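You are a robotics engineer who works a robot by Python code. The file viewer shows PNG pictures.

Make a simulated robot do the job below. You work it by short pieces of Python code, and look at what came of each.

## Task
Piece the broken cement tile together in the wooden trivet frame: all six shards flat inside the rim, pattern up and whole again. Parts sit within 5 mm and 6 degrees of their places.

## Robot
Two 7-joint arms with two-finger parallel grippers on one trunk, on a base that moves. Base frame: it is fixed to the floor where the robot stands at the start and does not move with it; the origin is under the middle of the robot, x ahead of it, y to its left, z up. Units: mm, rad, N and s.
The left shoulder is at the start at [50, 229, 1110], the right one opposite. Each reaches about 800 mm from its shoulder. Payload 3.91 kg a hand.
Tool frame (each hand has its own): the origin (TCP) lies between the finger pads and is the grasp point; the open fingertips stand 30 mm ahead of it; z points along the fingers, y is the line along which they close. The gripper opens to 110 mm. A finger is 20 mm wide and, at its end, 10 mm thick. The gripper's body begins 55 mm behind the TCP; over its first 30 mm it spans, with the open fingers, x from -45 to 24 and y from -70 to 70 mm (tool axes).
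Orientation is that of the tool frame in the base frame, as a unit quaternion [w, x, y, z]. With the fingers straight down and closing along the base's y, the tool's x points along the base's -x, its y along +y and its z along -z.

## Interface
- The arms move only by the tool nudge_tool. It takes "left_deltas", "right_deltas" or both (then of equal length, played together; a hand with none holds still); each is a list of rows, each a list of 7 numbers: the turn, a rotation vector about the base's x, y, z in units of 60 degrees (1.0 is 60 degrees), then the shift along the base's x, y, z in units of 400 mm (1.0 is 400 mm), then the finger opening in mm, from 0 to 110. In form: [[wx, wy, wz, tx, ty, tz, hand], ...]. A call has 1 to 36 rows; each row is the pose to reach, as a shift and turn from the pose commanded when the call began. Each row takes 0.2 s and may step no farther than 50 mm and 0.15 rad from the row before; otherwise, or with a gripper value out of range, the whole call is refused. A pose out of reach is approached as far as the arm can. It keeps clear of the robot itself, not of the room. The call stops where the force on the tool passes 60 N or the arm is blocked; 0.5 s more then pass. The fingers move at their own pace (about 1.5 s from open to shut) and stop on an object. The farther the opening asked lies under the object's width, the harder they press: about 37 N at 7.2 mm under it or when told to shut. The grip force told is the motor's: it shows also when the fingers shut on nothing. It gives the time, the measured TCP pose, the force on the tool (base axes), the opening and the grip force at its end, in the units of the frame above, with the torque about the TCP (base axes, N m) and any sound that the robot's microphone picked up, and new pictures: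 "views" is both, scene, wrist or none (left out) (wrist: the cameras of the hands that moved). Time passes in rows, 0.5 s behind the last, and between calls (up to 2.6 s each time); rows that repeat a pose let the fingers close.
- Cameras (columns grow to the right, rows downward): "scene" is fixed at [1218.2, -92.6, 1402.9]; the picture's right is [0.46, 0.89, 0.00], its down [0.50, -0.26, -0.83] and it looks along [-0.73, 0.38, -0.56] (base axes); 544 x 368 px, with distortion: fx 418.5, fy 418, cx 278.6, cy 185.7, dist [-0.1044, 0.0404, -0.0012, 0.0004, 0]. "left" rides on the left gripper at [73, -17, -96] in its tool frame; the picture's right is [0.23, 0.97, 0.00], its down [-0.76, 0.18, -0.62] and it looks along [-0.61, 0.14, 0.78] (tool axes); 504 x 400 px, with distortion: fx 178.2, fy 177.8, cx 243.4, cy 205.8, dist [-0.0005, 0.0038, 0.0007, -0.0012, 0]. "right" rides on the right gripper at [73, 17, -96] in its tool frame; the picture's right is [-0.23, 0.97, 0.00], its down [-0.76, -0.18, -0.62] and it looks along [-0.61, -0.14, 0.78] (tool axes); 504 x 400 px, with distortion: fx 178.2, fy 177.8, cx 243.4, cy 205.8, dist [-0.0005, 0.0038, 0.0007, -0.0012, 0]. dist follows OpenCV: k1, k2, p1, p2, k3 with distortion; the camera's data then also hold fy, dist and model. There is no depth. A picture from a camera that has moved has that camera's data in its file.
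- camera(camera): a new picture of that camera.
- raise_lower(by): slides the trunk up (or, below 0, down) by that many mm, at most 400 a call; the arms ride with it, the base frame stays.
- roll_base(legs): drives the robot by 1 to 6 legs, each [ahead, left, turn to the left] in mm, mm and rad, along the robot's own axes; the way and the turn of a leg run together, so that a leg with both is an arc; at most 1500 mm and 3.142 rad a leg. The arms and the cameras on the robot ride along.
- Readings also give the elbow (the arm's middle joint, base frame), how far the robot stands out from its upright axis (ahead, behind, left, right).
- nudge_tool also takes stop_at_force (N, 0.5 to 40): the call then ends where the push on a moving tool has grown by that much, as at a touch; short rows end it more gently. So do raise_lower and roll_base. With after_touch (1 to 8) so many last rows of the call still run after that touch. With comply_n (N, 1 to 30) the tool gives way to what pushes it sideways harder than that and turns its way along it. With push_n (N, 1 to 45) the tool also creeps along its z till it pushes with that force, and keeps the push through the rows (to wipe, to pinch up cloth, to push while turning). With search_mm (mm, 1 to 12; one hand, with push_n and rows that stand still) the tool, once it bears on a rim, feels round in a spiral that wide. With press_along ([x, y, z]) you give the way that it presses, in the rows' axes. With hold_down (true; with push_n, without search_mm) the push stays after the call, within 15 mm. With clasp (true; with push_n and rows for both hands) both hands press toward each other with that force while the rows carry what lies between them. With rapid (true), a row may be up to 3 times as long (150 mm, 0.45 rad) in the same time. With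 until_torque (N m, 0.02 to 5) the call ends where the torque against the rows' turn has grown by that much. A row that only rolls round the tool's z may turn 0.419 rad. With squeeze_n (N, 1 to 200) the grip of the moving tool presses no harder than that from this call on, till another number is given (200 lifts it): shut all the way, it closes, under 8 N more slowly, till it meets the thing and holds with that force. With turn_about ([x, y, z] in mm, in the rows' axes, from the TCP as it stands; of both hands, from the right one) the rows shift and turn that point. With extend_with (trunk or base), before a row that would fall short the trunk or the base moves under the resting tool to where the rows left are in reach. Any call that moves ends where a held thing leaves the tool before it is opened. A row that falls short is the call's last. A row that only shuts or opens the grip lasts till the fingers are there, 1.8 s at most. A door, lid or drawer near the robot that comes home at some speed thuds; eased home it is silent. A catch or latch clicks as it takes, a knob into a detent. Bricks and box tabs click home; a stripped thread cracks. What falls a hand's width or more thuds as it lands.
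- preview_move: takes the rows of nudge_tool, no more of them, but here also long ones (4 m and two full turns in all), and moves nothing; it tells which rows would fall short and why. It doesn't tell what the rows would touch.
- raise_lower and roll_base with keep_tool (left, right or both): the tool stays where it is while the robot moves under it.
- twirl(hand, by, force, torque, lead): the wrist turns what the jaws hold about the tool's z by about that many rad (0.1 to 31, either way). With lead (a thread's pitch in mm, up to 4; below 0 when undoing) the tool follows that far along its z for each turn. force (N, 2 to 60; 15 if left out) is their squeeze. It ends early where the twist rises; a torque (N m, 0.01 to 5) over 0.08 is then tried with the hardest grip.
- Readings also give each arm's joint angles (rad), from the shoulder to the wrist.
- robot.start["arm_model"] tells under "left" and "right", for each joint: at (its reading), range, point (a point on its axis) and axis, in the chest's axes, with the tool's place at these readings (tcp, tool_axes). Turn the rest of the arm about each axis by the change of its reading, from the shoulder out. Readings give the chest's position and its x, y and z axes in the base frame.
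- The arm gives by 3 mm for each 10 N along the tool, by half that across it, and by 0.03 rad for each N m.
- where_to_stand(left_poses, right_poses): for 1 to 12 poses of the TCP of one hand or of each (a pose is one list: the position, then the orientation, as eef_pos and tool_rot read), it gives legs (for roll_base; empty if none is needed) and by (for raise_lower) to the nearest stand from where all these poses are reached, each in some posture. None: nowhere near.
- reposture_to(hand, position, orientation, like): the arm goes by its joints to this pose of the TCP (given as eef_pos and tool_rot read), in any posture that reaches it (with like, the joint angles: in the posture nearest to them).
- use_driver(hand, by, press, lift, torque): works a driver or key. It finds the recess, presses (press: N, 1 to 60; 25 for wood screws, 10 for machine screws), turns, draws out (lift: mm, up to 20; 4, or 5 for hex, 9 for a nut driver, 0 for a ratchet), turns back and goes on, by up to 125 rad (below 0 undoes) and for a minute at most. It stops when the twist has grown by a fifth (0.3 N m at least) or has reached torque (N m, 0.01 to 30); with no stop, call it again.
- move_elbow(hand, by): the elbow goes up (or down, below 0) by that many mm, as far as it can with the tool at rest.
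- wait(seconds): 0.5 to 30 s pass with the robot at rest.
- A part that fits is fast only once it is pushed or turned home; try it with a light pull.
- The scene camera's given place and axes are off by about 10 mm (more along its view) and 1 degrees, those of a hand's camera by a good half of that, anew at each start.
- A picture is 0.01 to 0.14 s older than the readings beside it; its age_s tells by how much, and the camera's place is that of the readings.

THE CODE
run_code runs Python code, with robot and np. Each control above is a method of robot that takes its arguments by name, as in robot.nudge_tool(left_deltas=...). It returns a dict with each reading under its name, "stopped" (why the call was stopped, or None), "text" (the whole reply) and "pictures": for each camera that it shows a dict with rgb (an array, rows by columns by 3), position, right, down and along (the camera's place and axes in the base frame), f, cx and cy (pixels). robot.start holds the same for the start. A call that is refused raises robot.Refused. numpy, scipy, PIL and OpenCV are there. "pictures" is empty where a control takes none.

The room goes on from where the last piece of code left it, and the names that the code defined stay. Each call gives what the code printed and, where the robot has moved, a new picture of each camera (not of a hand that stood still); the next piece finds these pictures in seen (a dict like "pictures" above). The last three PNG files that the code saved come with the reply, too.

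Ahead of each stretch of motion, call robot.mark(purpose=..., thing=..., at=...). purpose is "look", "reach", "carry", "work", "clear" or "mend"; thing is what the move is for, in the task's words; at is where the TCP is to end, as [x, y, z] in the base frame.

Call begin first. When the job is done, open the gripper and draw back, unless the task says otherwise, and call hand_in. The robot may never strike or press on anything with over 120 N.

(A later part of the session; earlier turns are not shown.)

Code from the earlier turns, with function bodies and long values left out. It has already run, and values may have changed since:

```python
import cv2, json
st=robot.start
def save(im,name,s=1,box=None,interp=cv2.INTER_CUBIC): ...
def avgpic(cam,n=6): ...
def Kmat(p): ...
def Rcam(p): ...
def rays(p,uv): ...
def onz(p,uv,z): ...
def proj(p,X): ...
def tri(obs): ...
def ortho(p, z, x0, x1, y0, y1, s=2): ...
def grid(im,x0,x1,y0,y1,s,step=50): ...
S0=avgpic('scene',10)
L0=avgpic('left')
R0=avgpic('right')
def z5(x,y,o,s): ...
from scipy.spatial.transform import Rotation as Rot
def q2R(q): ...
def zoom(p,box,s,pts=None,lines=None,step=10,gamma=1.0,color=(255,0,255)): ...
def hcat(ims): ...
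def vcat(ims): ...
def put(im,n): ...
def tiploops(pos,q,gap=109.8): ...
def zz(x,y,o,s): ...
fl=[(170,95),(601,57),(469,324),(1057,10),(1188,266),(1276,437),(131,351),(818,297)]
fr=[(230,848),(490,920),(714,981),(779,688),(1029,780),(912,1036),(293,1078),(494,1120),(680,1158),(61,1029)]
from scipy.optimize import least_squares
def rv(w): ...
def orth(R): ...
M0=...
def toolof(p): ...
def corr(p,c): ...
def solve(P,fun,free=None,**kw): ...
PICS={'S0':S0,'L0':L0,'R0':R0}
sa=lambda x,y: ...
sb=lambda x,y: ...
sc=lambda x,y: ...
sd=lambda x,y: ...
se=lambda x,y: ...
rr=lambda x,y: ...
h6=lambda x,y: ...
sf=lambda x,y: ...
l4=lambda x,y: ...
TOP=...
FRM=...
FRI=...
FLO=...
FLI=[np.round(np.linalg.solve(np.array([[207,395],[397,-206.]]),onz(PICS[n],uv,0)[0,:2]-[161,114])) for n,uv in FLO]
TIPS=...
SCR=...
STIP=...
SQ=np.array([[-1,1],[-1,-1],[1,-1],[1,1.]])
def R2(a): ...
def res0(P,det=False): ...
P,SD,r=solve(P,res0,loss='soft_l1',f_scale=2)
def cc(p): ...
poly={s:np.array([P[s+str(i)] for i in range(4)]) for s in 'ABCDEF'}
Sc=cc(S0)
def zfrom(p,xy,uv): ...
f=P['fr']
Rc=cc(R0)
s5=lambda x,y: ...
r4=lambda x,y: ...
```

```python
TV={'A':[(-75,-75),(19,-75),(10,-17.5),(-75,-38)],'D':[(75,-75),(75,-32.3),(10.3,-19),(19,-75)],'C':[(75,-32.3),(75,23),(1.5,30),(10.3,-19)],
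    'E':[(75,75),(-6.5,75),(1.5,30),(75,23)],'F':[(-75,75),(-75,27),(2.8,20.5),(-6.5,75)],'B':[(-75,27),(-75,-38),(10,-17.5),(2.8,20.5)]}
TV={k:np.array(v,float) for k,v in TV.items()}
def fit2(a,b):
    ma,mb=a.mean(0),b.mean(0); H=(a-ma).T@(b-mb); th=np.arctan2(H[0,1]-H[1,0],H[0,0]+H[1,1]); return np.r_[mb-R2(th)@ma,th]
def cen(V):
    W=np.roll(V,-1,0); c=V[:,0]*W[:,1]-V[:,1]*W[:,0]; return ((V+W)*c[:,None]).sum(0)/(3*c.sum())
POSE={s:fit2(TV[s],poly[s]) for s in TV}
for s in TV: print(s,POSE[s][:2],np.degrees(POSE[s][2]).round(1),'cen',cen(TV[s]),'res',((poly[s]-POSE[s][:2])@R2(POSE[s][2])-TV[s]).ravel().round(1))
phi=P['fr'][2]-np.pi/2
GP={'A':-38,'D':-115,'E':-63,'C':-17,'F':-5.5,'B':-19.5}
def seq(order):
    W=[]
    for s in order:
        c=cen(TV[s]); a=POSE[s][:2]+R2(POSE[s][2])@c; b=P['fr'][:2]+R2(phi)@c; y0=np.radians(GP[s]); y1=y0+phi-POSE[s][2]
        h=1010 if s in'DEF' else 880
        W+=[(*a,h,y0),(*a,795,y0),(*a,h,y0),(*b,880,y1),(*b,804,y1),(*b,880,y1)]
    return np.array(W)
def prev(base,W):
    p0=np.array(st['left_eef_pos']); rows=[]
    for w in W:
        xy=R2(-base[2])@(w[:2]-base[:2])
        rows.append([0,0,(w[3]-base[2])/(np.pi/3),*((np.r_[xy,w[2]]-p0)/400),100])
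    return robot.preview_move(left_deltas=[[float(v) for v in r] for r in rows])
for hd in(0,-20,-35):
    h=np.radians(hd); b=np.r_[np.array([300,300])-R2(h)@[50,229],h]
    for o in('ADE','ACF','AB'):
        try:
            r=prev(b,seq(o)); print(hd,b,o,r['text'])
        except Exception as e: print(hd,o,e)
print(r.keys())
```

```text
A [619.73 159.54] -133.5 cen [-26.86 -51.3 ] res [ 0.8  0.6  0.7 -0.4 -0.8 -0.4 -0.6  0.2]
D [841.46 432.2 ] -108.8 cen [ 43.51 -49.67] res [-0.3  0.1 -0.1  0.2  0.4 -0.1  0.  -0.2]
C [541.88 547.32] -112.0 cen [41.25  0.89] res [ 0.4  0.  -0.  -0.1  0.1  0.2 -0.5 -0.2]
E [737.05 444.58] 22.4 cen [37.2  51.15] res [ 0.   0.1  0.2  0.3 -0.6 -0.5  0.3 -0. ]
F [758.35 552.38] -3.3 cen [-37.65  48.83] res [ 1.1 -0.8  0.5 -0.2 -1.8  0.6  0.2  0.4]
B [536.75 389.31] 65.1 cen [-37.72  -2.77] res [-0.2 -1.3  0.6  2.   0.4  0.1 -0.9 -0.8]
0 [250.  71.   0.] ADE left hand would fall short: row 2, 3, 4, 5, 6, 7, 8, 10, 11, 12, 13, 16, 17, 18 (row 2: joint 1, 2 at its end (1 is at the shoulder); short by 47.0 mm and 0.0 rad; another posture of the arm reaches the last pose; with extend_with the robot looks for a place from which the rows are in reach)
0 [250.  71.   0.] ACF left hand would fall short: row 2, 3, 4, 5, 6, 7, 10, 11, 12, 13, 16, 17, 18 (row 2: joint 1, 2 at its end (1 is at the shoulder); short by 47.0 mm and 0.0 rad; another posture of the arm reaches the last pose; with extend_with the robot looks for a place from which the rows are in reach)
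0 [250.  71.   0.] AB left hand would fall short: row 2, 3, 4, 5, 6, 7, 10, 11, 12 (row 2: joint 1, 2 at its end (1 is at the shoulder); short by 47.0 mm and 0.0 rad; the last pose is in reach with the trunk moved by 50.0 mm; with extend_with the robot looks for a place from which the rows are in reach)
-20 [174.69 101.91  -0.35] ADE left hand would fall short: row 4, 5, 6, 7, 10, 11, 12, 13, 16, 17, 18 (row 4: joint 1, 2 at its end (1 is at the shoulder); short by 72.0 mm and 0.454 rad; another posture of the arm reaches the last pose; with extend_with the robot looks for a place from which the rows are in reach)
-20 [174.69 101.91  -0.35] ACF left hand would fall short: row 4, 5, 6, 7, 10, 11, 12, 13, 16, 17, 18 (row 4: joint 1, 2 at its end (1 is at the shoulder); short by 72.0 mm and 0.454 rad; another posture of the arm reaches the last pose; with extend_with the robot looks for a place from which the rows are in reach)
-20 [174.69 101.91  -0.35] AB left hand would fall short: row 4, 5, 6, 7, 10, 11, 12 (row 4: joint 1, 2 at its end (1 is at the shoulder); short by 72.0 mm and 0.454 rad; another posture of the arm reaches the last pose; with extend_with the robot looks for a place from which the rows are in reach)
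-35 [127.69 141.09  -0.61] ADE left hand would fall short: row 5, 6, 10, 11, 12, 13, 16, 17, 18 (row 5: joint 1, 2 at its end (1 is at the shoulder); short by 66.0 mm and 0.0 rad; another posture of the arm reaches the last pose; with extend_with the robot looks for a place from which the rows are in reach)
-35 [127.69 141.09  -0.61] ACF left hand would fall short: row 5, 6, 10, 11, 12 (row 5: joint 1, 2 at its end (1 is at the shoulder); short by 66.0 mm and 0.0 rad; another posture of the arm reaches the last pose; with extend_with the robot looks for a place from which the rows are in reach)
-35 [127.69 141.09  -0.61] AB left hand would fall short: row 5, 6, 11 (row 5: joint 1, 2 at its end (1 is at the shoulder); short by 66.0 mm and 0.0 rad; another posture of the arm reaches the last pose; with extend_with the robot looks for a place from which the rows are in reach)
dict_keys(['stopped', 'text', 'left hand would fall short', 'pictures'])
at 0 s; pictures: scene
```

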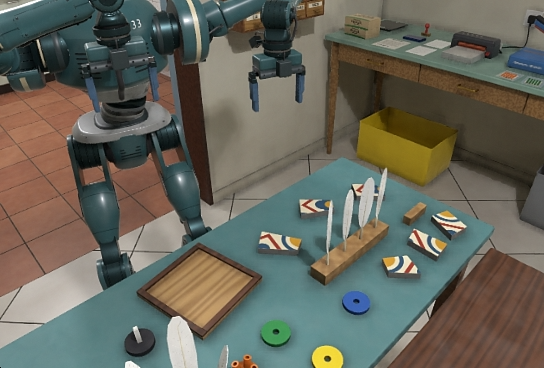

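```python
AM=st['arm_model']['left']; JR=np.array(AM['range'])
def fk(q,am=AM):
    R=np.eye(3);t=np.zeros(3);pts=[]
    for i in range(7):
        p=np.array(am['point'][i]); pts.append(R@p+t)
        Ri=rv(np.array(am['axis'][i])*(q[i]-am['at'][i])); t=t+R@(p-Ri@p); R=R@Ri
    return R@am['tcp']+t,R@np.array(am['tool_axes']).T,np.array(pts)
RD=np.diag([-1.,1,-1])
def Rz(a): return rv([0,0,a])
def ik(pos,R,q0,ez,base,ch=1110):
    pos=Rz(-base[2])@(np.array(pos)-[base[0],base[1],ch]); R=Rz(-base[2])@R
    def f(q):
        p,Rq,pts=fk(q); return np.r_[p-pos,300*Rot.from_matrix(Rq@R.T).as_rotvec(),.05*(pts[3,2]+ch-ez)]
    r=least_squares(f,q0); q=r.x
    return q,np.abs(r.fun[:6]).max(),fk(q)[2]@Rz(base[2]).T+[base[0],base[1],ch]
for hd,ch in((-35,1110),(-25,1110),(-25,1190)):
    h=np.radians(hd); b=np.r_[np.array([300,300])-R2(h)@[50,229],h]; print(hd,b,'right hand',b[:2]+R2(h)@[352,-12],'left',b[:2]+R2(h)@[338,344])
    for s in 'ADECFB':
        for w in seq(s)[[0,1,4]]:
            q,e,pts=ik(w[:3],Rz(w[3])@RD,[1.3,.9,-1.3,1.5,1.7,-1.3,w[3]+.7],min(ch-20,w[2]+190+150) if w[2]<1000 else 1170,b,ch)
            print(' ',s,w[:3].round(),q,round(e,1),'elbow',pts[3].round(),'marg',np.minimum(q-JR[:,0],JR[:,1]-q).min().round(2))
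```

```text
-35 [127.69 141.09  -0.61] right hand [409.15 -70.64] left [601.88 229.01]
  A [601. 214. 880.] [ 1.24  1.39 -1.36  2.19  1.46 -1.51  0.74] 0.0 elbow [ 531.  506. 1090.] marg 0.32
  A [601. 214. 795.] [ 1.41  1.33 -1.84  2.11  1.31 -1.23  0.77] 0.0 elbow [ 545.  490. 1090.] marg 0.41
  A [584.  21. 804.] [ 1.52  0.69 -1.87  1.78  1.45 -1.25  2.33] 0.0 elbow [ 610.  305. 1090.] marg 0.67
  D [ 780.  407. 1010.] [ 2.82  1.37 -2.77  1.35  1.75 -1.66 -1.54] 0.0 elbow [ 506.  525. 1170.] marg -0.2
  D [780. 407. 795.] [ 1.25  1.44 -1.61  1.31  1.63 -1.21 -1.53] 0.0 elbow [ 521.  517. 1090.] marg 0.8
  D [619. -40. 804.] [ 1.52  0.49 -1.87  1.47  1.56 -1.25  0.42] 0.0 elbow [ 605.  245. 1090.] marg 0.7
  E [ 752.  506. 1010.] [ 0.59  1.8  -0.56  1.33  1.75 -1.66 -0.85] 0.0 elbow [ 458.  561. 1170.] marg 0.35
  E [752. 506. 795.] [ 2.09  1.65 -2.45  1.29  1.64 -1.21 -0.85] 0.0 elbow [ 475.  556. 1090.] marg 0.11
  E [704.  14. 804.] [ 1.52  0.62 -1.87  1.31  1.61 -1.24 -1.26] 0.0 elbow [ 609.  283. 1090.] marg 0.7
  C [527. 509. 880.] [ 1.65  2.43 -1.74  2.2   1.46 -1.51  0.1 ] 0.0 elbow [ 243.  605. 1090.] marg 0.13
  C [527. 509. 795.] [ 1.62  2.36 -2.04  2.12  1.3  -1.23  0.13] 0.0 elbow [ 264.  608. 1090.] marg 0.21
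  C [662. -13. 804.] [ 1.52  0.56 -1.87  1.4   1.58 -1.24  2.04] 0.0 elbow [ 608.  266. 1090.] marg 0.7
  F [ 724.  603. 1010.] [ 0.9   1.89 -0.91  1.18  1.74 -1.66 -0.12] 0.0 elbow [ 425.  578. 1170.] marg 0.35
  F [724. 603. 795.] [ 1.78  1.77 -2.16  1.14  1.7  -1.2  -0.13] 0.0 elbow [ 443.  575. 1090.] marg 0.4
  F [666.  79. 804.] [ 1.5   0.86 -1.85  1.65  1.5  -1.25  0.32] 0.0 elbow [ 605.  357. 1090.] marg 0.72
  B [523. 354. 880.] [ 1.69  2.06 -1.84  2.49  1.41 -1.51  0.71] 0.0 elbow [ 358.  604. 1090.] marg 0.02
  B [523. 354. 795.] [ 1.65  1.97 -2.18  2.39  1.14 -1.24  0.78] 0.0 elbow [ 383.  598. 1090.] marg 0.12
  B [621.  54. 804.] [ 1.51  0.8  -1.86  1.75  1.46 -1.25 -0.95] 0.0 elbow [ 608.  339. 1090.] marg 0.71
-25 [157.91 113.59  -0.44] right hand [471.85 -46.05] left [609.62 282.51]
  A [601. 214. 880.] [ 1.4   1.22 -1.53  2.19  1.46 -1.51  0.74] 0.0 elbow [ 531.  506. 1090.] marg 0.32
  A [601. 214. 795.] [ 1.48  1.15 -1.91  2.11  1.31 -1.23  0.77] 0.0 elbow [ 545.  490. 1090.] marg 0.41
  A [584.  21. 804.] [ 1.52  0.51 -1.88  1.78  1.45 -1.25  2.33] 0.0 elbow [ 610.  305. 1090.] marg 0.67
  D [ 780.  407. 1010.] [ 2.26  1.27 -2.19  1.35  1.75 -1.66 -1.54] 0.0 elbow [ 506.  525. 1170.] marg 0.35
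  D [780. 407. 795.] [ 1.43  1.27 -1.8   1.31  1.63 -1.21 -1.53] 0.0 elbow [ 521.  517. 1090.] marg 0.77
  D [619. -40. 804.] [ 1.52  0.32 -1.88  1.47  1.56 -1.25  0.42] 0.0 elbow [ 605.  245. 1090.] marg 0.69
  E [ 752.  506. 1010.] [-0.22  1.77  0.26  1.33  1.75 -1.66 -0.85] 0.0 elbow [ 458.  561. 1170.] marg 0.35
  E [752. 506. 795.] [ 1.19  1.46 -1.55  1.29  1.64 -1.21 -0.85] 0.0 elbow [ 475.  556. 1090.] marg 0.8
  E [704.  14. 804.] [ 1.52  0.44 -1.88  1.31  1.61 -1.24 -1.26] 0.0 elbow [ 609.  283. 1090.] marg 0.69
  C [527. 509. 880.] [ 1.66  2.26 -1.76  2.2   1.46 -1.51  0.1 ] 0.0 elbow [ 243.  605. 1090.] marg 0.31
  C [527. 509. 795.] [ 1.64  2.18 -2.05  2.12  1.3  -1.23  0.13] 0.0 elbow [ 264.  608. 1090.] marg 0.38
  C [662. -13. 804.] [ 1.52  0.39 -1.88  1.4   1.58 -1.24  2.04] 0.0 elbow [ 608.  266. 1090.] marg 0.69
  F [ 724.  603. 1010.] [ 0.38  1.78 -0.37  1.18  1.74 -1.66 -0.12] 0.0 elbow [ 425.  578. 1170.] marg 0.35
  F [724. 603. 795.] [ 2.77  1.61 -3.15  1.14  1.7  -1.2  -0.13] 0.0 elbow [ 443.  575. 1090.] marg -0.59
  F [666.  79. 804.] [ 1.51  0.68 -1.86  1.65  1.5  -1.25  0.32] 0.0 elbow [ 605.  357. 1090.] marg 0.7
  B [523. 354. 880.] [ 1.75  1.89 -1.9   2.49  1.41 -1.51  0.71] 0.0 elbow [ 358.  604. 1090.] marg 0.02
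  B [523. 354. 795.] [ 1.72  1.79 -2.24  2.39  1.14 -1.24  0.78] 0.0 elbow [ 383.  598. 1090.] marg 0.12
  B [621.  54. 804.] [ 1.52  0.62 -1.87  1.75  1.46 -1.25 -0.95] 0.0 elbow [ 608.  339. 1090.] marg 0.69
-25 [157.91 113.59  -0.44] right hand [471.85 -46.05] left [609.62 282.51]
  A [601. 214. 880.] [ 1.47  1.16 -1.89  2.11  1.32 -1.25  0.77] 0.0 elbow [ 543.  492. 1170.] marg 0.4
  A [601. 214. 795.] [ 1.28  1.06 -1.93  1.96  1.17 -1.07  0.8 ] 0.0 elbow [ 554.  471. 1135.] marg 0.56
  A [584.  21. 804.] [ 1.44  0.43 -2.05  1.65  1.39 -1.06  2.33] 0.0 elbow [ 607.  281. 1144.] marg 0.52
  D [ 780.  407. 1010.] [ 1.27  1.33 -1.16  1.4   1.48 -1.68 -1.52] 0.0 elbow [ 508.  530. 1170.] marg 0.33
  D [780. 407. 795.] [ 1.2   1.16 -1.74  1.15  1.65 -1.04 -1.59] 0.0 elbow [ 535.  495. 1135.] marg 0.83
  D [619. -40. 804.] [ 1.45  0.23 -2.06  1.33  1.58 -1.05  0.39] 0.0 elbow [ 597.  220. 1144.] marg 0.51
  E [ 752.  506. 1010.] [ 3.62  1.65 -3.5   1.37  1.48 -1.68 -0.83] 0.0 elbow [ 459.  566. 1170.] marg -0.94
  E [752. 506. 795.] [ 0.91  1.33 -1.44  1.12  1.66 -1.04 -0.9 ] 0.0 elbow [ 493.  537. 1135.] marg 0.97
  E [704.  14. 804.] [ 1.45  0.34 -2.06  1.16  1.68 -1.04 -1.31] 0.0 elbow [ 604.  255. 1144.] marg 0.51
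  C [527. 509. 880.] [ 1.64  2.19 -2.03  2.13  1.31 -1.25  0.13] 0.0 elbow [ 262.  608. 1170.] marg 0.37
  C [527. 509. 795.] [ 1.84  2.12 -2.42  1.97  1.16 -1.07  0.15] 0.0 elbow [ 285.  605. 1135.] marg 0.14
  C [662. -13. 804.] [ 1.45  0.29 -2.05  1.25  1.62 -1.04  2.  ] 0.0 elbow [ 601.  240. 1144.] marg 0.51
  F [ 724.  603. 1010.] [ 2.28  1.68 -2.14  1.23  1.45 -1.68 -0.1 ] 0.0 elbow [ 425.  584. 1170.] marg 0.33
  F [724. 603. 795.] [ 0.54  1.4  -1.11  0.96  1.79 -1.03 -0.2 ] 0.0 elbow [ 467.  556. 1135.] marg 0.92
  F [666.  79. 804.] [ 1.43  0.59 -2.01  1.52  1.47 -1.05  0.31] 0.0 elbow [ 605.  332. 1144.] marg 0.56
  B [523. 354. 880.] [ 1.71  1.8  -2.22  2.4   1.16 -1.26  0.77] 0.0 elbow [ 381.  599. 1170.] marg 0.12
  B [523. 354. 795.] [ 2.38  1.76 -3.13  2.22  0.95 -1.09  0.83] 0.0 elbow [ 406.  587. 1135.] marg -0.57
  B [621.  54. 804.] [ 1.44  0.54 -2.03  1.62  1.41 -1.06 -0.95] 0.0 elbow [ 607.  314. 1144.] marg 0.54
at 0 s; pictures: none, as the robot has not moved
```

```python
b=np.array([225,105,0.]);ch=1110
for s in 'ADECFB':
    for w in seq(s)[[0,1,4]]:
        q,e,pts=ik(w[:3],Rz(w[3])@RD,[1.3,.9,-1.3,1.5,1.7,-1.3,w[3]+.7],min(ch-20,w[2]+190+150) if w[2]<1000 else 1170,b,ch)
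        print(' ',s,w[:3].round(),q,round(e,1),'elbow',pts[3].round(),'marg',np.minimum(q-JR[:,0],JR[:,1]-q).min().round(2))
q1,e,pts=ik([585,195,890],Rz(np.radians(-38))@RD,[1.3,.9,-1.3,1.5,1.7,-1.3,0],1125,b,ch); print(q1,e,pts[3])
q0=np.array(st['left_joint angles'])
for t in np.linspace(0,1,9):
    p,R,pts=fk(q0+(q1-q0)*t); print((p+[0,0,1110]).round(),R[:,2],(pts[3]+[0,0,1110]).round())
print(robot.preview_move(right_deltas=[[0,0,0,-50/400,-370/400,0,110]])['text'])
```

```text
A [601. 214. 880.] [ 1.5   0.65 -1.63  2.06  1.47 -1.51  0.74] 0.0 elbow [ 533.  506. 1090.] marg 0.46
  A [601. 214. 795.] [ 1.52  0.59 -1.94  1.98  1.37 -1.23  0.77] 0.0 elbow [ 543.  490. 1090.] marg 0.54
  A [584.  21. 804.] [ 1.53 -0.03 -1.9   1.6   1.52 -1.25  2.24] 0.0 elbow [ 584.  306. 1090.] marg 0.37
  D [ 780.  407. 1010.] [ 1.84  0.75 -1.72  1.25  1.75 -1.66 -1.52] 0.0 elbow [ 508.  530. 1170.] marg 0.35
  D [780. 407. 795.] [ 1.52  0.7  -1.91  1.2   1.67 -1.21 -1.52] 0.0 elbow [ 523.  520. 1090.] marg 0.65
  D [619. -40. 804.] [ 1.53 -0.24 -1.92  1.23  1.64 -1.24  0.29] 0.0 elbow [ 571.  241. 1090.] marg 0.16
  E [ 752.  506. 1010.] [ 1.91  0.95 -1.82  1.27  1.75 -1.66 -0.8 ] 0.0 elbow [ 461.  575. 1170.] marg 0.35
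  E [752. 506. 795.] [ 1.5   0.92 -1.89  1.22  1.66 -1.21 -0.8 ] 0.0 elbow [ 477.  569. 1090.] marg 0.68
  E [704.  14. 804.] [ 1.53 -0.15 -1.94  1.05  1.72 -1.24 -1.38] 0.0 elbow [ 578.  270. 1090.] marg 0.25
  C [527. 509. 880.] [ 2.03  1.7  -2.15  2.21  1.46 -1.51  0.24] 0.0 elbow [ 259.  644. 1090.] marg 0.3
  C [527. 509. 795.] [ 2.3   1.63 -2.73  2.13  1.3  -1.23  0.27] 0.0 elbow [ 280.  644. 1090.] marg -0.16
  C [662. -13. 804.] [ 1.53 -0.19 -1.92  1.15  1.67 -1.24  1.92] 0.0 elbow [ 576.  258. 1090.] marg 0.21
  F [ 724.  603. 1010.] [ 2.    1.09 -1.94  1.17  1.74 -1.66 -0.04] 0.0 elbow [ 424.  600. 1170.] marg 0.35
  F [724. 603. 795.] [ 1.49  1.06 -1.89  1.12  1.71 -1.2  -0.05] 0.0 elbow [ 442.  595. 1090.] marg 0.68
  F [666.  79. 804.] [ 1.53  0.12 -1.89  1.46  1.56 -1.25  0.24] 0.0 elbow [ 584.  352. 1090.] marg 0.52
  B [523. 354. 880.] [ 1.39  1.25 -1.55  2.42  1.42 -1.51  0.83] 0.0 elbow [ 389.  622. 1090.] marg 0.09
  B [523. 354. 795.] [ 1.48  1.17 -1.99  2.33  1.19 -1.24  0.89] 0.0 elbow [ 411.  612. 1090.] marg 0.19
  B [621.  54. 804.] [ 1.53  0.07 -1.89  1.57  1.53 -1.25 -1.03] 0.0 elbow [ 585.  337. 1090.] marg 0.47
[ 1.64  0.59 -1.75  2.09  1.55 -1.42  0.84] 1.7053025658242404e-13 [ 543.52  489.37 1125.  ]
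[339. 344. 998.] [-0.  0. -1.] [  95.  519. 1213.]
[334. 359. 974.] [ 0.02 -0.12 -0.99] [  70.  534. 1166.]
[336. 344. 945.] [ 0.02 -0.25 -0.97] [  69.  539. 1114.]
[345. 305. 921.] [ 0.01 -0.36 -0.93] [  91.  534. 1068.]
[356. 249. 906.] [-0.04 -0.43 -0.9 ] [ 132.  519. 1036.]
[362. 189. 901.] [-0.09 -0.43 -0.9 ] [ 185.  495. 1024.]
[361. 135. 899.] [-0.12 -0.36 -0.93] [ 239.  464. 1037.]
[357. 100. 896.] [-0.1  -0.21 -0.97] [ 287.  426. 1072.]
[360.  90. 890.] [-0. -0. -1.] [ 319.  384. 1125.]
every row is in reach
at 0 s; pictures: scene
```

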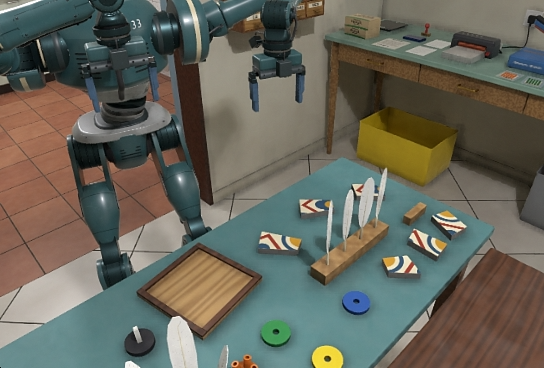

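```python
LOG=[]
CMD={h:[np.array(st[h+'_eef_pos']),q2R(st[h+'_tool_rot']),110.] for h in('left','right')}
def Ry(deg): return Rz(np.radians(deg))@RD
def yaw(R): return np.degrees(np.arctan2(-R[0,1],R[1,1]))
def R2q(R):
    q=Rot.from_matrix(R).as_quat(); return [float(q[3]),float(q[0]),float(q[1]),float(q[2])]
def rep(r,h='left'):
    LOG.append({k:v for k,v in r.items() if k!='pictures'})
    R=q2R(r[h+'_tool_rot'])
    print('t',r['clock'],'stop',r['stopped'],'pos',r[h+'_eef_pos'],'yaw %.1f'%yaw(R),'z',(R[:,2]*100).round(1),'F',r[h+'_contact_force'],'T',r[h+'_wrist_torque'],'gap',r[h+'_finger_gap'],r[h+'_grasp_force'])
    print('   q',r[h+'_joint angles'],'elbow',r[h+'_elbow'],'chest',r['chest position'],{k:v for k,v in r.items() if k not in st})
def rowsof(poses,h='left'):
    p0,R0_,_=CMD[h]
    return [[float(v) for v in np.r_[Rot.from_matrix(R@R0_.T).as_rotvec()/(np.pi/3),(np.array(p)-p0)/400,g]] for p,R,g in poses]
def play(poses,h='left',**kw):
    r=robot.nudge_tool(**{h+'_deltas':rowsof(poses,h)},**kw)
    if r['stopped'] is None: CMD[h]=[np.array(poses[-1][0],float),poses[-1][1],poses[-1][2]]
    else: CMD[h]=[np.array(r[h+'_eef_pos']),q2R(r[h+'_tool_rot']),poses[-1][2]]
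    rep(r,h); return r
def line(p1,R1=None,g=None,h='left',v=40,w=.13,start=None,nmin=1):
    p0,R0_,g0=start or CMD[h]; R1=R0_ if R1 is None else R1; g=g0 if g is None else g
    d=np.array(p1,float)-p0; a=Rot.from_matrix(R1@R0_.T).as_rotvec()
    n=max(nmin,int(np.ceil(1.3*max(np.linalg.norm(d)/v,np.linalg.norm(a)/w))))
    t=np.arange(1,n+1)/n; t=t-.3*np.sin(2*np.pi*t)/(2*np.pi)
    return [(p0+d*s,rv(a*s)@R0_,g) for s in t]
def mark(purpose,thing,at): robot.mark(purpose=purpose,thing=thing,at=[round(float(v),1) for v in at])
def snap(name,cam='left',n=6):
    p=avgpic(cam,n); p['cam']=cam; p['read']=LOG[-1]; p['cmd']=[np.copy(c) for c in CMD['left']]; PICS[name]=p; return p
tg=[305,-380,1078]
mark('clear','idle right hand, out of the way of the trivet frame',tg)
play(line(tg,h='right',v=46),'right')
snap('R1','right');snap('S1','scene')
b=np.array([228,90,0.])
q1,e,pts=ik([585,195,890],Ry(-38),[1.3,.9,-1.3,1.5,1.7,-1.3,0],1125,b,1110)
tg=[585-228.,195-90.,890.]
mark('reach','first shard',tg)
r=robot.reposture_to(hand='left',position=tg,orientation=R2q(Ry(-38)),like=[float(v) for v in q1]); rep(r)
CMD['left']=[np.array(tg),Ry(-38),110.]
snap('L1');snap('S2','scene'); print(toolof(PICS['L1']),r['stands out'],r['robot x, y, heading'])
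```

```text
t 2.8 stop None pos [303.7, -379.4, 1077.3] yaw 0.1 z [  -0.     0.2 -100. ] F [-0.4, -0.2, 0.0] T [0.03, -0.03, 0.0] gap 109.8 0.1
   q [2.115, 1.501, -1.564, 2.117, -1.227, 2.011, -2.445] elbow [86.4, -539.5, 1130.3] chest [0.9, -0.0, 1110.6] {"right joints allow a turn about the tool's z of": [5.411, -0.524]}
t 6.9 stop None pos [357.7, 104.3, 889.2] yaw -38.0 z [   0.     0.6 -100. ] F [0.2, -0.7, 1.5] T [-0.01, 0.03, -0.03] gap 109.8 0.1
   q [1.587, 0.644, -1.707, 2.121, 1.515, -1.459, 0.817] elbow [308.9, 398.6, 1114.3] chest [0.5, -0.5, 1115.0] {}
(array([357.76, 104.91, 889.51]), array([[-0.79,  0.62,  0.  ],
       [ 0.62,  0.79,  0.  ],
       [ 0.  ,  0.  , -1.  ]])) [410.0, 295.0, 460.0, 599.0] [2.5, -0.4, 0.003]
at 7 s; pictures: scene, right, left
```

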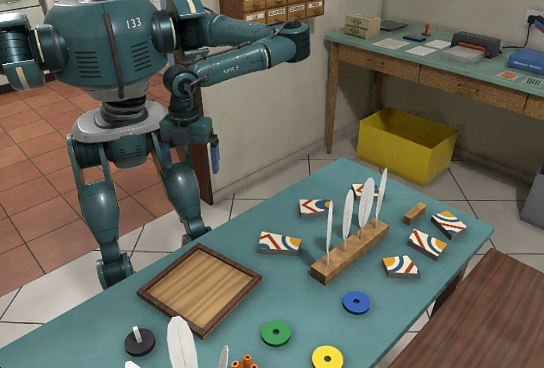

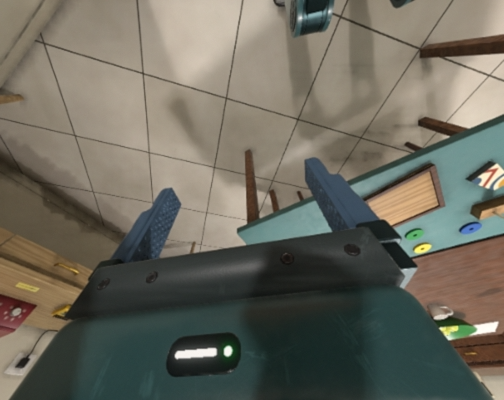

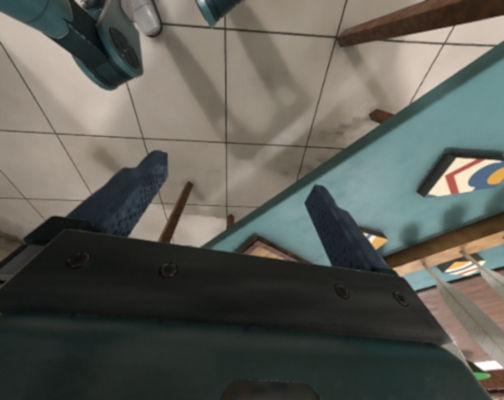

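```python
def prev(base,W):
    p0=CMD['left'][0]; y0=np.radians(yaw(CMD['left'][1])); rows=[]
    for w in W:
        xy=R2(-base[2])@(w[:2]-base[:2])
        rows.append([0,0,(w[3]-base[2]-y0)/(np.pi/3),*((np.r_[xy,w[2]]-p0)/400),100])
    return robot.preview_move(left_deltas=[[float(v) for v in r] for r in rows])
for b in(np.array([228,90,0.]),):
    for o in('ADE','ECF','DFB'):
        try:
            r=prev(b,seq(o)); print(b,o,r['text'])
        except Exception as e: print(o,e)
```

```text
[228.  90.   0.] ADE every row is in reach
ECF row 16 goes too far
DFB row 17 goes too far
at 7 s; pictures: scene
```

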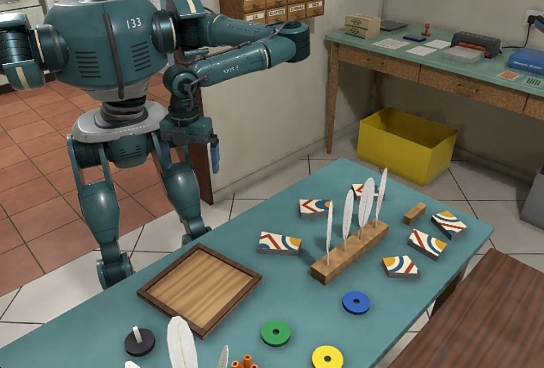

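```python
ok=True
for o in('EC','CF','FB'):
    r=prev(b,seq(o)); print(o,r['text']); ok&=r['text'].startswith('every row')
if ok:
    mark('reach','first shard',[585,195,890])
    r=robot.roll_base(legs=[[228,90,0]]); rep(r); print(r['robot x, y, heading'])
    snap('L2');snap('S3','scene');snap('R2','right'); print(toolof(PICS['L2']))
    put(zoom(PICS['L2'],(0,0,504,330),3,step=20),'a.png')
```

```text
EC every row is in reach
CF every row is in reach
FB every row is in reach
t 8.9 stop None pos [583.2, 193.2, 889.9] yaw -38.0 z [  -0.1    0.4 -100. ] F [-0.7, 0.0, -0.7] T [-0.01, 0.02, -0.01] gap 109.8 0.0
   q [1.587, 0.644, -1.707, 2.122, 1.515, -1.459, 0.817] elbow [539.2, 485.8, 1115.0] chest [226.2, 89.4, 1114.3] {}
[226.8, 92.7, -0.002]
(array([583.91, 193.5 , 889.48]), array([[-0.79,  0.62,  0.  ],
       [ 0.62,  0.79,  0.  ],
       [ 0.  ,  0.  , -1.  ]]))
at 9 s; pictures: scene, right, left, a.png
```

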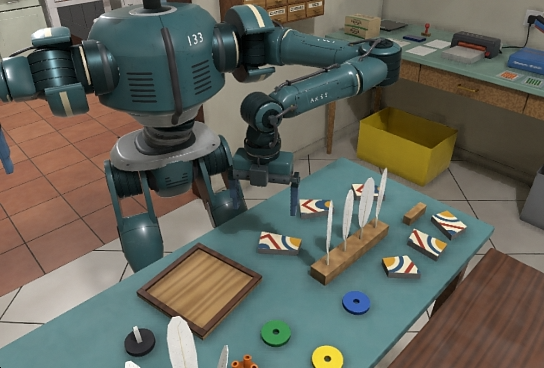

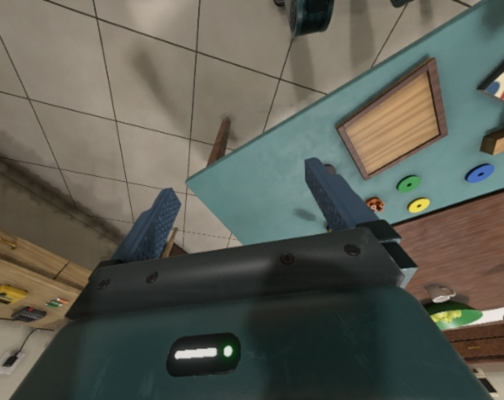

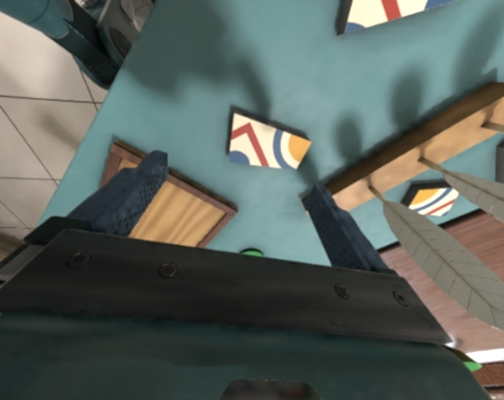

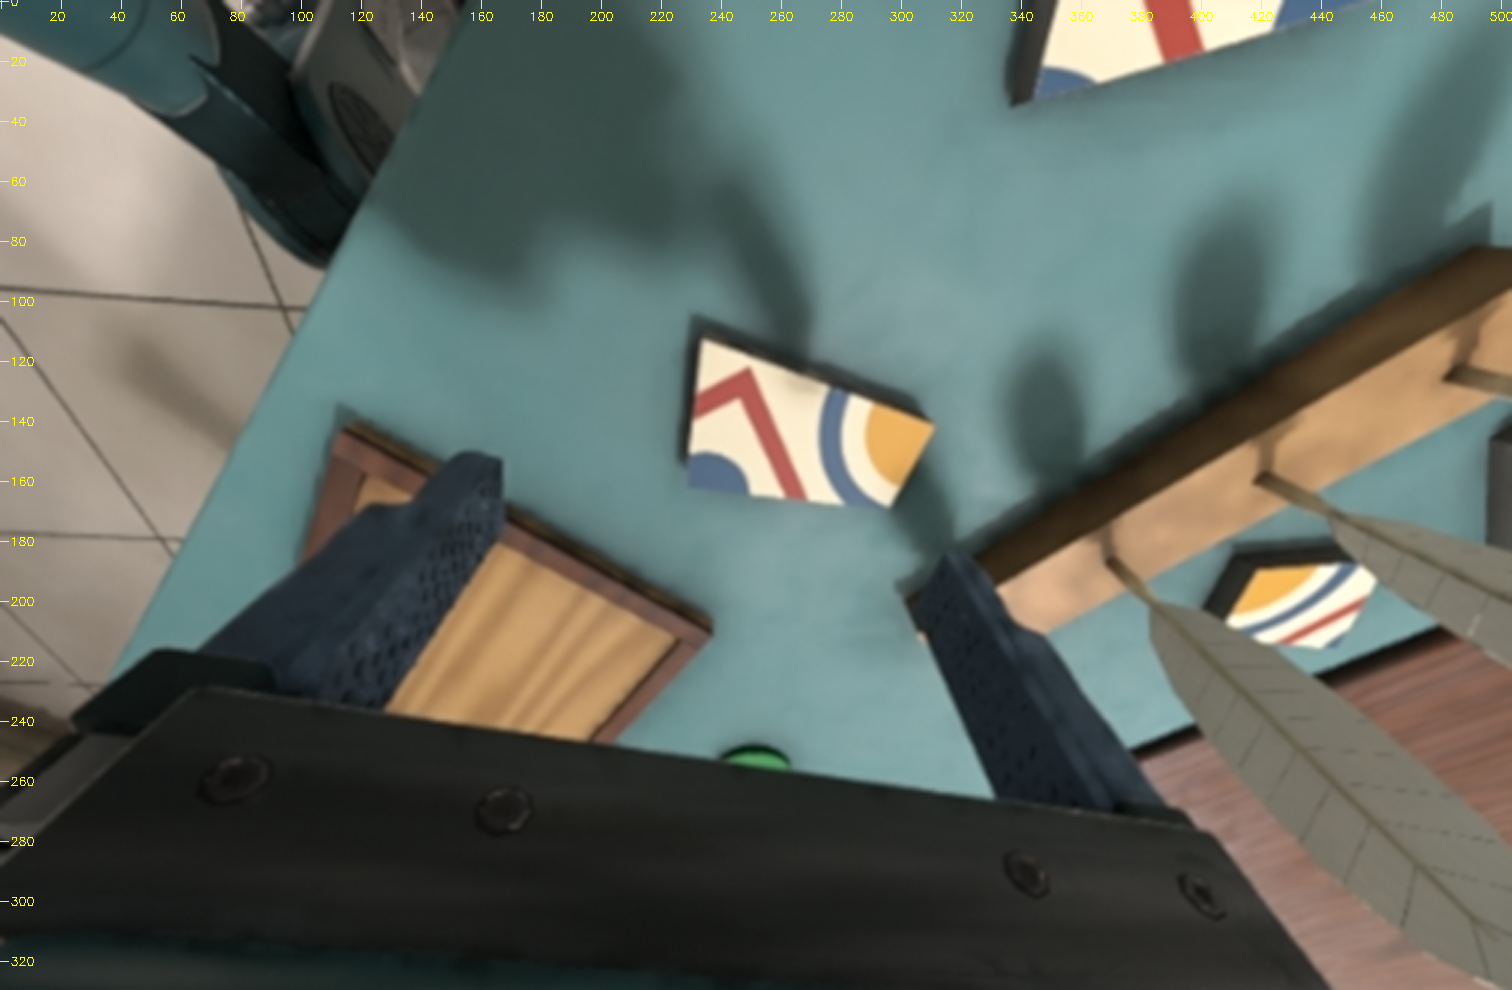

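```python
from scipy.ndimage import map_coordinates
P['pat']=np.array([22.5,31.5,39,61,70.5,19.5,17.5,12,75.]); P['bias']=np.zeros(3); P['rim']=4.2; P['th']=15.
for s in TV: P['V'+s]=TV[s].copy(); P['t'+s]=POSE[s].copy()
CI={'scene':0,'left':1,'right':2}
def sdpat(U,pat):
    a=np.abs(U); r1,r2,r3,d1,d2,c,rl,rc,H=pat
    rc_=np.hypot(a[:,0]-H,a[:,1]-H); d=a.sum(1); m=np.maximum(a[:,0],a[:,1]); n=np.minimum(a[:,0],a[:,1])
    # positive on the bright side
    return np.stack([rc_-r1,r2-rc_,rc_-r3,(d1-d)/2**.5,(d-d2)/2**.5,np.hypot(m-c,n)-rl,rc-np.hypot(m,n)],1)
def sdpoly(U,V):
    E=np.roll(V,-1,0)-V; N=np.c_[-E[:,1],E[:,0]]/np.linalg.norm(E,axis=1)[:,None]
    return U@N.T-(V*N).sum(1)
def sdall(U,P,s): return np.c_[sdpat(U,P['pat']),sdpoly(U,P['V'+s])]
def camof(n,P):
    p=PICS[n]; c=P[p['cam']]
    if '_R' not in p: p['_R']=Rcam(p)
    R=p['_R']; t=np.array(p['position'])+R@c[:3]; R=R@rv(c[3:]/1000)
    if 'e'+n in P: e=P['e'+n]; t=t+e[:3]; R=rv(e[3:]/1000)@R
    return t,R
def cpic(n,P_=None):
    t,R=camof(n,P_ or P); q=dict(PICS[n]); q['position']=t; q['right'],q['down'],q['along']=R.T; return q
def tool(n,P):
    p=PICS[n]
    if '_T' not in p: p['_T']=toolof(p)
    t,R=p['_T']
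    if 'e'+n in P:
        e=P['e'+n]; dR=rv(e[3:]/1000); return p['position']+e[:3]+dR@(t-p['position']),dR@R
    return t,R
def pose(k,n,P):
    v=P[k]
    if k[0]=='t': return np.r_[v[:2],P['zt']],Rz(v[2])
    if k[0]=='p': return np.r_[v[:2],P['zf']-P['rim']+P['th']],Rz(v[2])
    if k[0]=='f': return np.r_[v[:2],P['zf']],Rz(v[2])
    if k[0]=='w': return np.r_[v[:2],v[3]],rv([v[4]/1000,v[5]/1000,0])@Rz(v[2])
    if k[0]=='h':
        t,R=tool(n,P); R=R@RD; Tt=rv([v[4]/1000,v[5]/1000,0]); return t+R@(Tt@np.r_[v[:2],0]+[0,0,v[3]]),R@Tt@Rz(v[2])
def boxhit(o,d,lo,hi,tmax):
    with np.errstate(all='ignore'):
        a=(np.array(lo)-o)/d;b=(np.array(hi)-o)/d
    t0=np.minimum(a,b).max(1);t1=np.maximum(a,b).min(1); return (t0<t1)&(t1>0)&(t0<tmax)
FE=np.array([(719,265),(703,318),(686,373),(669,426.)])
def hidden(n,X,others=()):
    p=PICS[n]; o,_=camof(n,P); d=X-o; h=np.zeros(len(X),bool); m=1.5
    hands=[]
    if p['cam']!='scene': hands.append((*tool(n,P),p['read'][p['cam']+'_finger_gap'] if 'read' in p else 109.8))
    if p['cam']!='left' and 'read' in p: r=p['read']; hands.append((np.array(r['left_eef_pos']),q2R(r['left_tool_rot']),r['left_finger_gap']))
    for i,(t,R,g) in enumerate(hands):
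        oo=R.T@(o-t);dd=d@R; m=2 if p['cam']=='left' else 4
        for sg in(-1,1):
            for w,z0,z1 in((10,-55,30),(17,-55,8),(22,-70,-35)):
                y=sorted([sg*(g/2-m),sg*(g/2+w+m)]); h|=boxhit(oo,dd,[-10-m,y[0],z0],[10+m,y[1],z1+m],1)
        h|=boxhit(oo,dd,[-45,-70,-110],[21,70,-52],1)
    for f in FE:
        h|=boxhit(o,d,[f[0]-17,f[1]-17,815],[f[0]+17,f[1]+17,948],1)|boxhit(o,d,[f[0]-4,f[1]-4,780],[f[0]+4,f[1]+4,820],1)
    for k in others:
        t,R=pose(k,n,P); oo=R.T@(o-t);dd=d@R
        for z in(0,-4,-8,-12,-15):
            tt=(z-oo[2])/dd[:,2]; U=(oo+dd*tt[:,None])[:,:2]
            h|=(tt<.985)&(tt>0)&(sdpoly(U,P['V'+k[1]]).min(1)>-2.5)
    return h
def findedges(n,X,Nw,half,mincon=25):
    q=cpic(n); uv=proj(q,X); T=np.cross([0,0,1.],Nw)
    tn=proj(q,X+T*.5)-uv; tn/=np.linalg.norm(tn,axis=1)[:,None]+1e-12
    nn=np.c_[tn[:,1],-tn[:,0]]; sc=((proj(q,X+Nw*.5)-uv)*nn).sum(1)*2; nn*=np.sign(sc)[:,None]; sc=np.abs(sc)
    hh=np.clip(half*sc,1.6,max(3.,half))
    ts=np.linspace(-1,1,25); G=uv[:,None]+nn[:,None]*(hh[:,None]*ts)[...,None]
    H,W=q['rgb'].shape[:2]; ok=(uv[:,0]>5)&(uv[:,0]<W-6)&(uv[:,1]>5)&(uv[:,1]<H-6)
    G=np.clip(G,0,[W-1,H-1]); im=q['rgb'].astype(float)
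    pr=np.stack([map_coordinates(im[...,c],[G[...,1],G[...,0]],order=1) for c in range(3)],-1)
    Y=pr@[.299,.587,.114]; pr=Y[...,None]+.5*(pr-Y[...,None])
    c0=pr[:,:3].mean(1);c1=pr[:,-3:].mean(1); dc=c1-c0; con=np.linalg.norm(dc,axis=1)
    a=((pr-c0[:,None])*dc[:,None]).sum(-1)/(con[:,None]**2+1e-9)
    g=np.clip(np.diff(a,axis=1),0,None)**2; tm=(ts[1:]+ts[:-1])/2; pos=(g*tm).sum(1)/(g.sum(1)+1e-12)
    ok&=(con>mincon)&(np.abs(pos)<.7)&(a.min(1)>-.3)&(a.max(1)<1.3)
    return uv+nn*(pos*hh)[:,None],sc,ok,c0,c1
OBS={}
def camrays(n,uv): return rays(PICS[n],uv)@Rcam(PICS[n])
def samples(s,step=1.5):
    r1,r2,r3,d1,d2,c,rl,rc,H=P['pat'];U=[];I=[]
    def circ(c,r,i):
        a=np.arange(0,2*np.pi,step/r); U.append(np.c_[c[0]+r*np.cos(a),c[1]+r*np.sin(a)]); I.append(np.full(len(a),i))
    def seg(a,b,i):
        t=np.arange(0,1,step/np.linalg.norm(b-a))[:,None]; U.append(a+(b-a)*t); I.append(np.full(len(t),i))
    ax=np.array([[1,0],[0,1],[-1,0],[0,-1.]])
    for k in range(4):
        for i,r in enumerate((r1,r2,r3)): circ(SQ[k]*H,r,i)
        seg(ax[k]*d1,ax[k-1]*d1,3);seg(ax[k]*d2,ax[k-1]*d2,4);circ(ax[k]*c,rl,5); seg(P['V'+s][k],P['V'+s][(k+1)%4],7+k)
    circ((0,0),rc,6); U=np.vstack(U);I=np.concatenate(I); D=sdall(U,P,s); ar=np.arange(len(U))
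    k=(np.abs(D[ar,I])<.01)&(D[:,7:].min(1)>-.01); return U[k],I[k]
def measure(n,k,half=3.,others=(),outline=True):
    s=k[1];U,I=samples(s); ar=np.arange(len(U)); D=sdall(U,P,s)
    N=np.c_[sdall(U+[.01,0],P,s)[ar,I]-D[ar,I],sdall(U+[0,.01],P,s)[ar,I]-D[ar,I]]/.01
    D2=np.abs(D);D2[ar,I]=99; free=D2.min(1); t,R=pose(k,n,P); X=np.c_[U,0*I]@R.T+t; Nw=np.c_[N,0*I]@R.T
    uv,sc,ok,c0,c1=findedges(n,X,Nw,half)
    ok&=(free>3.2)&(free*sc>1.7)&~hidden(n,X,[o for o in others if o!=k])&((c1-c0)@[.3,.59,.11]>15)
    ok&=(I<7)|(outline&(c1[:,0]>c0[:,0]+30))
    if ok.sum()>3: OBS[n,k]=dict(d=camrays(n,uv[ok]),uv=uv[ok],I=I[ok],sc=sc[ok],w=np.sqrt(np.clip(sc[ok]*1.5/4,0,1)))
    else: OBS.pop((n,k),None)
    return ok.sum()
def measframe(n,k='fr',half=3.,others=()):
    t,R=pose(k,n,P);o,_=camof(n,P);oo=R.T@(o-t);X=[];N=[];I=[];ho,hi=P['fr'][3:5]
    for j,a in enumerate(np.array([[1,0,0],[0,1,0],[-1,0,0],[0,-1,0.]])):
        b=np.cross([0,0,1],a); u=np.arange(-70,70.1,2)[:,None]
        if oo@a<hi: X.append(a*hi+b*u-[0,0,P['rim']]);N.append(-a+0*u);I.append(np.full(len(u),j))
        else: X.append(a*hi+b*u);N.append(-a+0*u);I.append(np.full(len(u),4+j))
        if oo@a<ho: X.append(a*ho+b*u);N.append(a+0*u);I.append(np.full(len(u),8+j))
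    X=np.vstack(X)@R.T+t;N=np.vstack(N)@R.T;I=np.concatenate(I)
    uv,sc,ok,c0,c1=findedges(n,X,N,half,15); ok&=~hidden(n,X,others)&(c1[:,1]>c0[:,1]+10)&(c0[:,0]>=c0[:,1]-3)&((I>=8)==(c1[:,1]>c1[:,0]))
    if ok.sum()>3: OBS[n,k]=dict(d=camrays(n,uv[ok]),uv=uv[ok],I=I[ok],sc=sc[ok],w=np.sqrt(np.clip(sc[ok]*2/8,0,1)))
    return ok.sum()
AX=np.array([[1,0],[0,1],[-1,0],[0,-1.]])
def eres(P,key):
    n,k=key;O=OBS[key]; o,Rc_=camof(n,P); t,R=pose(k,n,P); oo=R.T@(o-t); d=O['d']@(R.T@Rc_).T; I=O['I']
    z=np.where(I<4,-P['rim'],0) if k[0]=='f' else 0
    U=(oo+d*((z-oo[2])/d[:,2])[:,None])[:,:2]
    if k[0]=='f':
        a=(U*AX[I%4]).sum(1); D=np.where(I<8,P['fr'][4]-a,a-P['fr'][3])
    else: D=sdall(U,P,k[1])[np.arange(len(I)),I]
    return D*O['sc']+P['bias'][CI[PICS[n]['cam']]]
def overlay(n,keys,box=None,s=4,gamma=1.,obs=True):
    q=cpic(n);L=[];pts=[]
    for k in keys:
        t,R=pose(k,n,P)
        if k[0]=='f':
            for h in P['fr'][3:5]: L.append(proj(q,np.c_[SQ[[0,1,2,3,0]]*h,np.zeros(5)]@R.T+t))
        else: L.append(proj(q,np.c_[P['V'+k[1]][[0,1,2,3,0]],np.zeros(5)]@R.T+t))
        if obs and (n,k) in OBS: pts+=list(OBS[n,k]['uv'])
    if box is None:
        a=np.vstack(L);H,W=q['rgb'].shape[:2]; box=(int(max(0,a[:,0].min()-15)),int(max(0,a[:,1].min()-15)),int(min(W,a[:,0].max()+15)),int(min(H,a[:,1].max()+15)))
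    im=zoom(q,box,s,lines=L,step=20,gamma=gamma)
    for u,v in pts: cv2.circle(im,(int(round((u-box[0]+.5)*s-.5)),int(round((v-box[1]+.5)*s-.5))),1,(0,255,0),-1)
    return im
SET=[('S0','t'+s) for s in 'ABDEF']+[('L0','t'+s) for s in 'ABC']+[('R0','tB'),('R0','tC'),('L1','tB'),('L2','tA'),('L2','tB'),('L2','tD')]
FS=['S0','L0','R0','R1','R2','L2']
print([measure(*a) for a in SET],[measframe(n) for n in FS])
for k in OBS: e=eres(P,k); print(k,len(e),e.mean().round(2),e.std().round(2))
put(overlay('L2',['tA','tB','tD','fr'],(90,0,504,260),3.6),'a.png');put(overlay('R2',['fr'],s=7),'b.png')
```

```text
[np.int64(156), np.int64(140), np.int64(81), np.int64(128), np.int64(90), np.int64(141), np.int64(221), np.int64(178), np.int64(218), np.int64(186), np.int64(220), np.int64(191), np.int64(29), np.int64(29)] [np.int64(409), np.int64(82), np.int64(425), np.int64(235), np.int64(411), np.int64(142)]
('S0', 'tA') 156 0.21 0.2
('S0', 'tB') 140 0.19 0.23
('S0', 'tD') 81 0.25 0.19
('S0', 'tE') 128 0.24 0.35
('S0', 'tF') 90 0.15 0.4
('L0', 'tA') 141 0.06 0.37
('L0', 'tB') 221 0.05 0.33
('L0', 'tC') 178 -0.01 0.27
('R0', 'tB') 218 0.09 0.41
('R0', 'tC') 186 0.06 0.27
('L1', 'tB') 220 0.22 0.61
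('L2', 'tA') 191 0.42 0.77
('L2', 'tB') 29 0.87 1.11
('L2', 'tD') 29 0.26 0.55
('S0', 'fr') 409 0.11 0.3
('L0', 'fr') 82 -0.08 0.27
('R0', 'fr') 425 0.05 0.31
('R1', 'fr') 235 0.05 0.48
('R2', 'fr') 411 0.25 0.76
('L2', 'fr') 142 0.14 0.51
at 9 s; pictures: a.png, b.png
```

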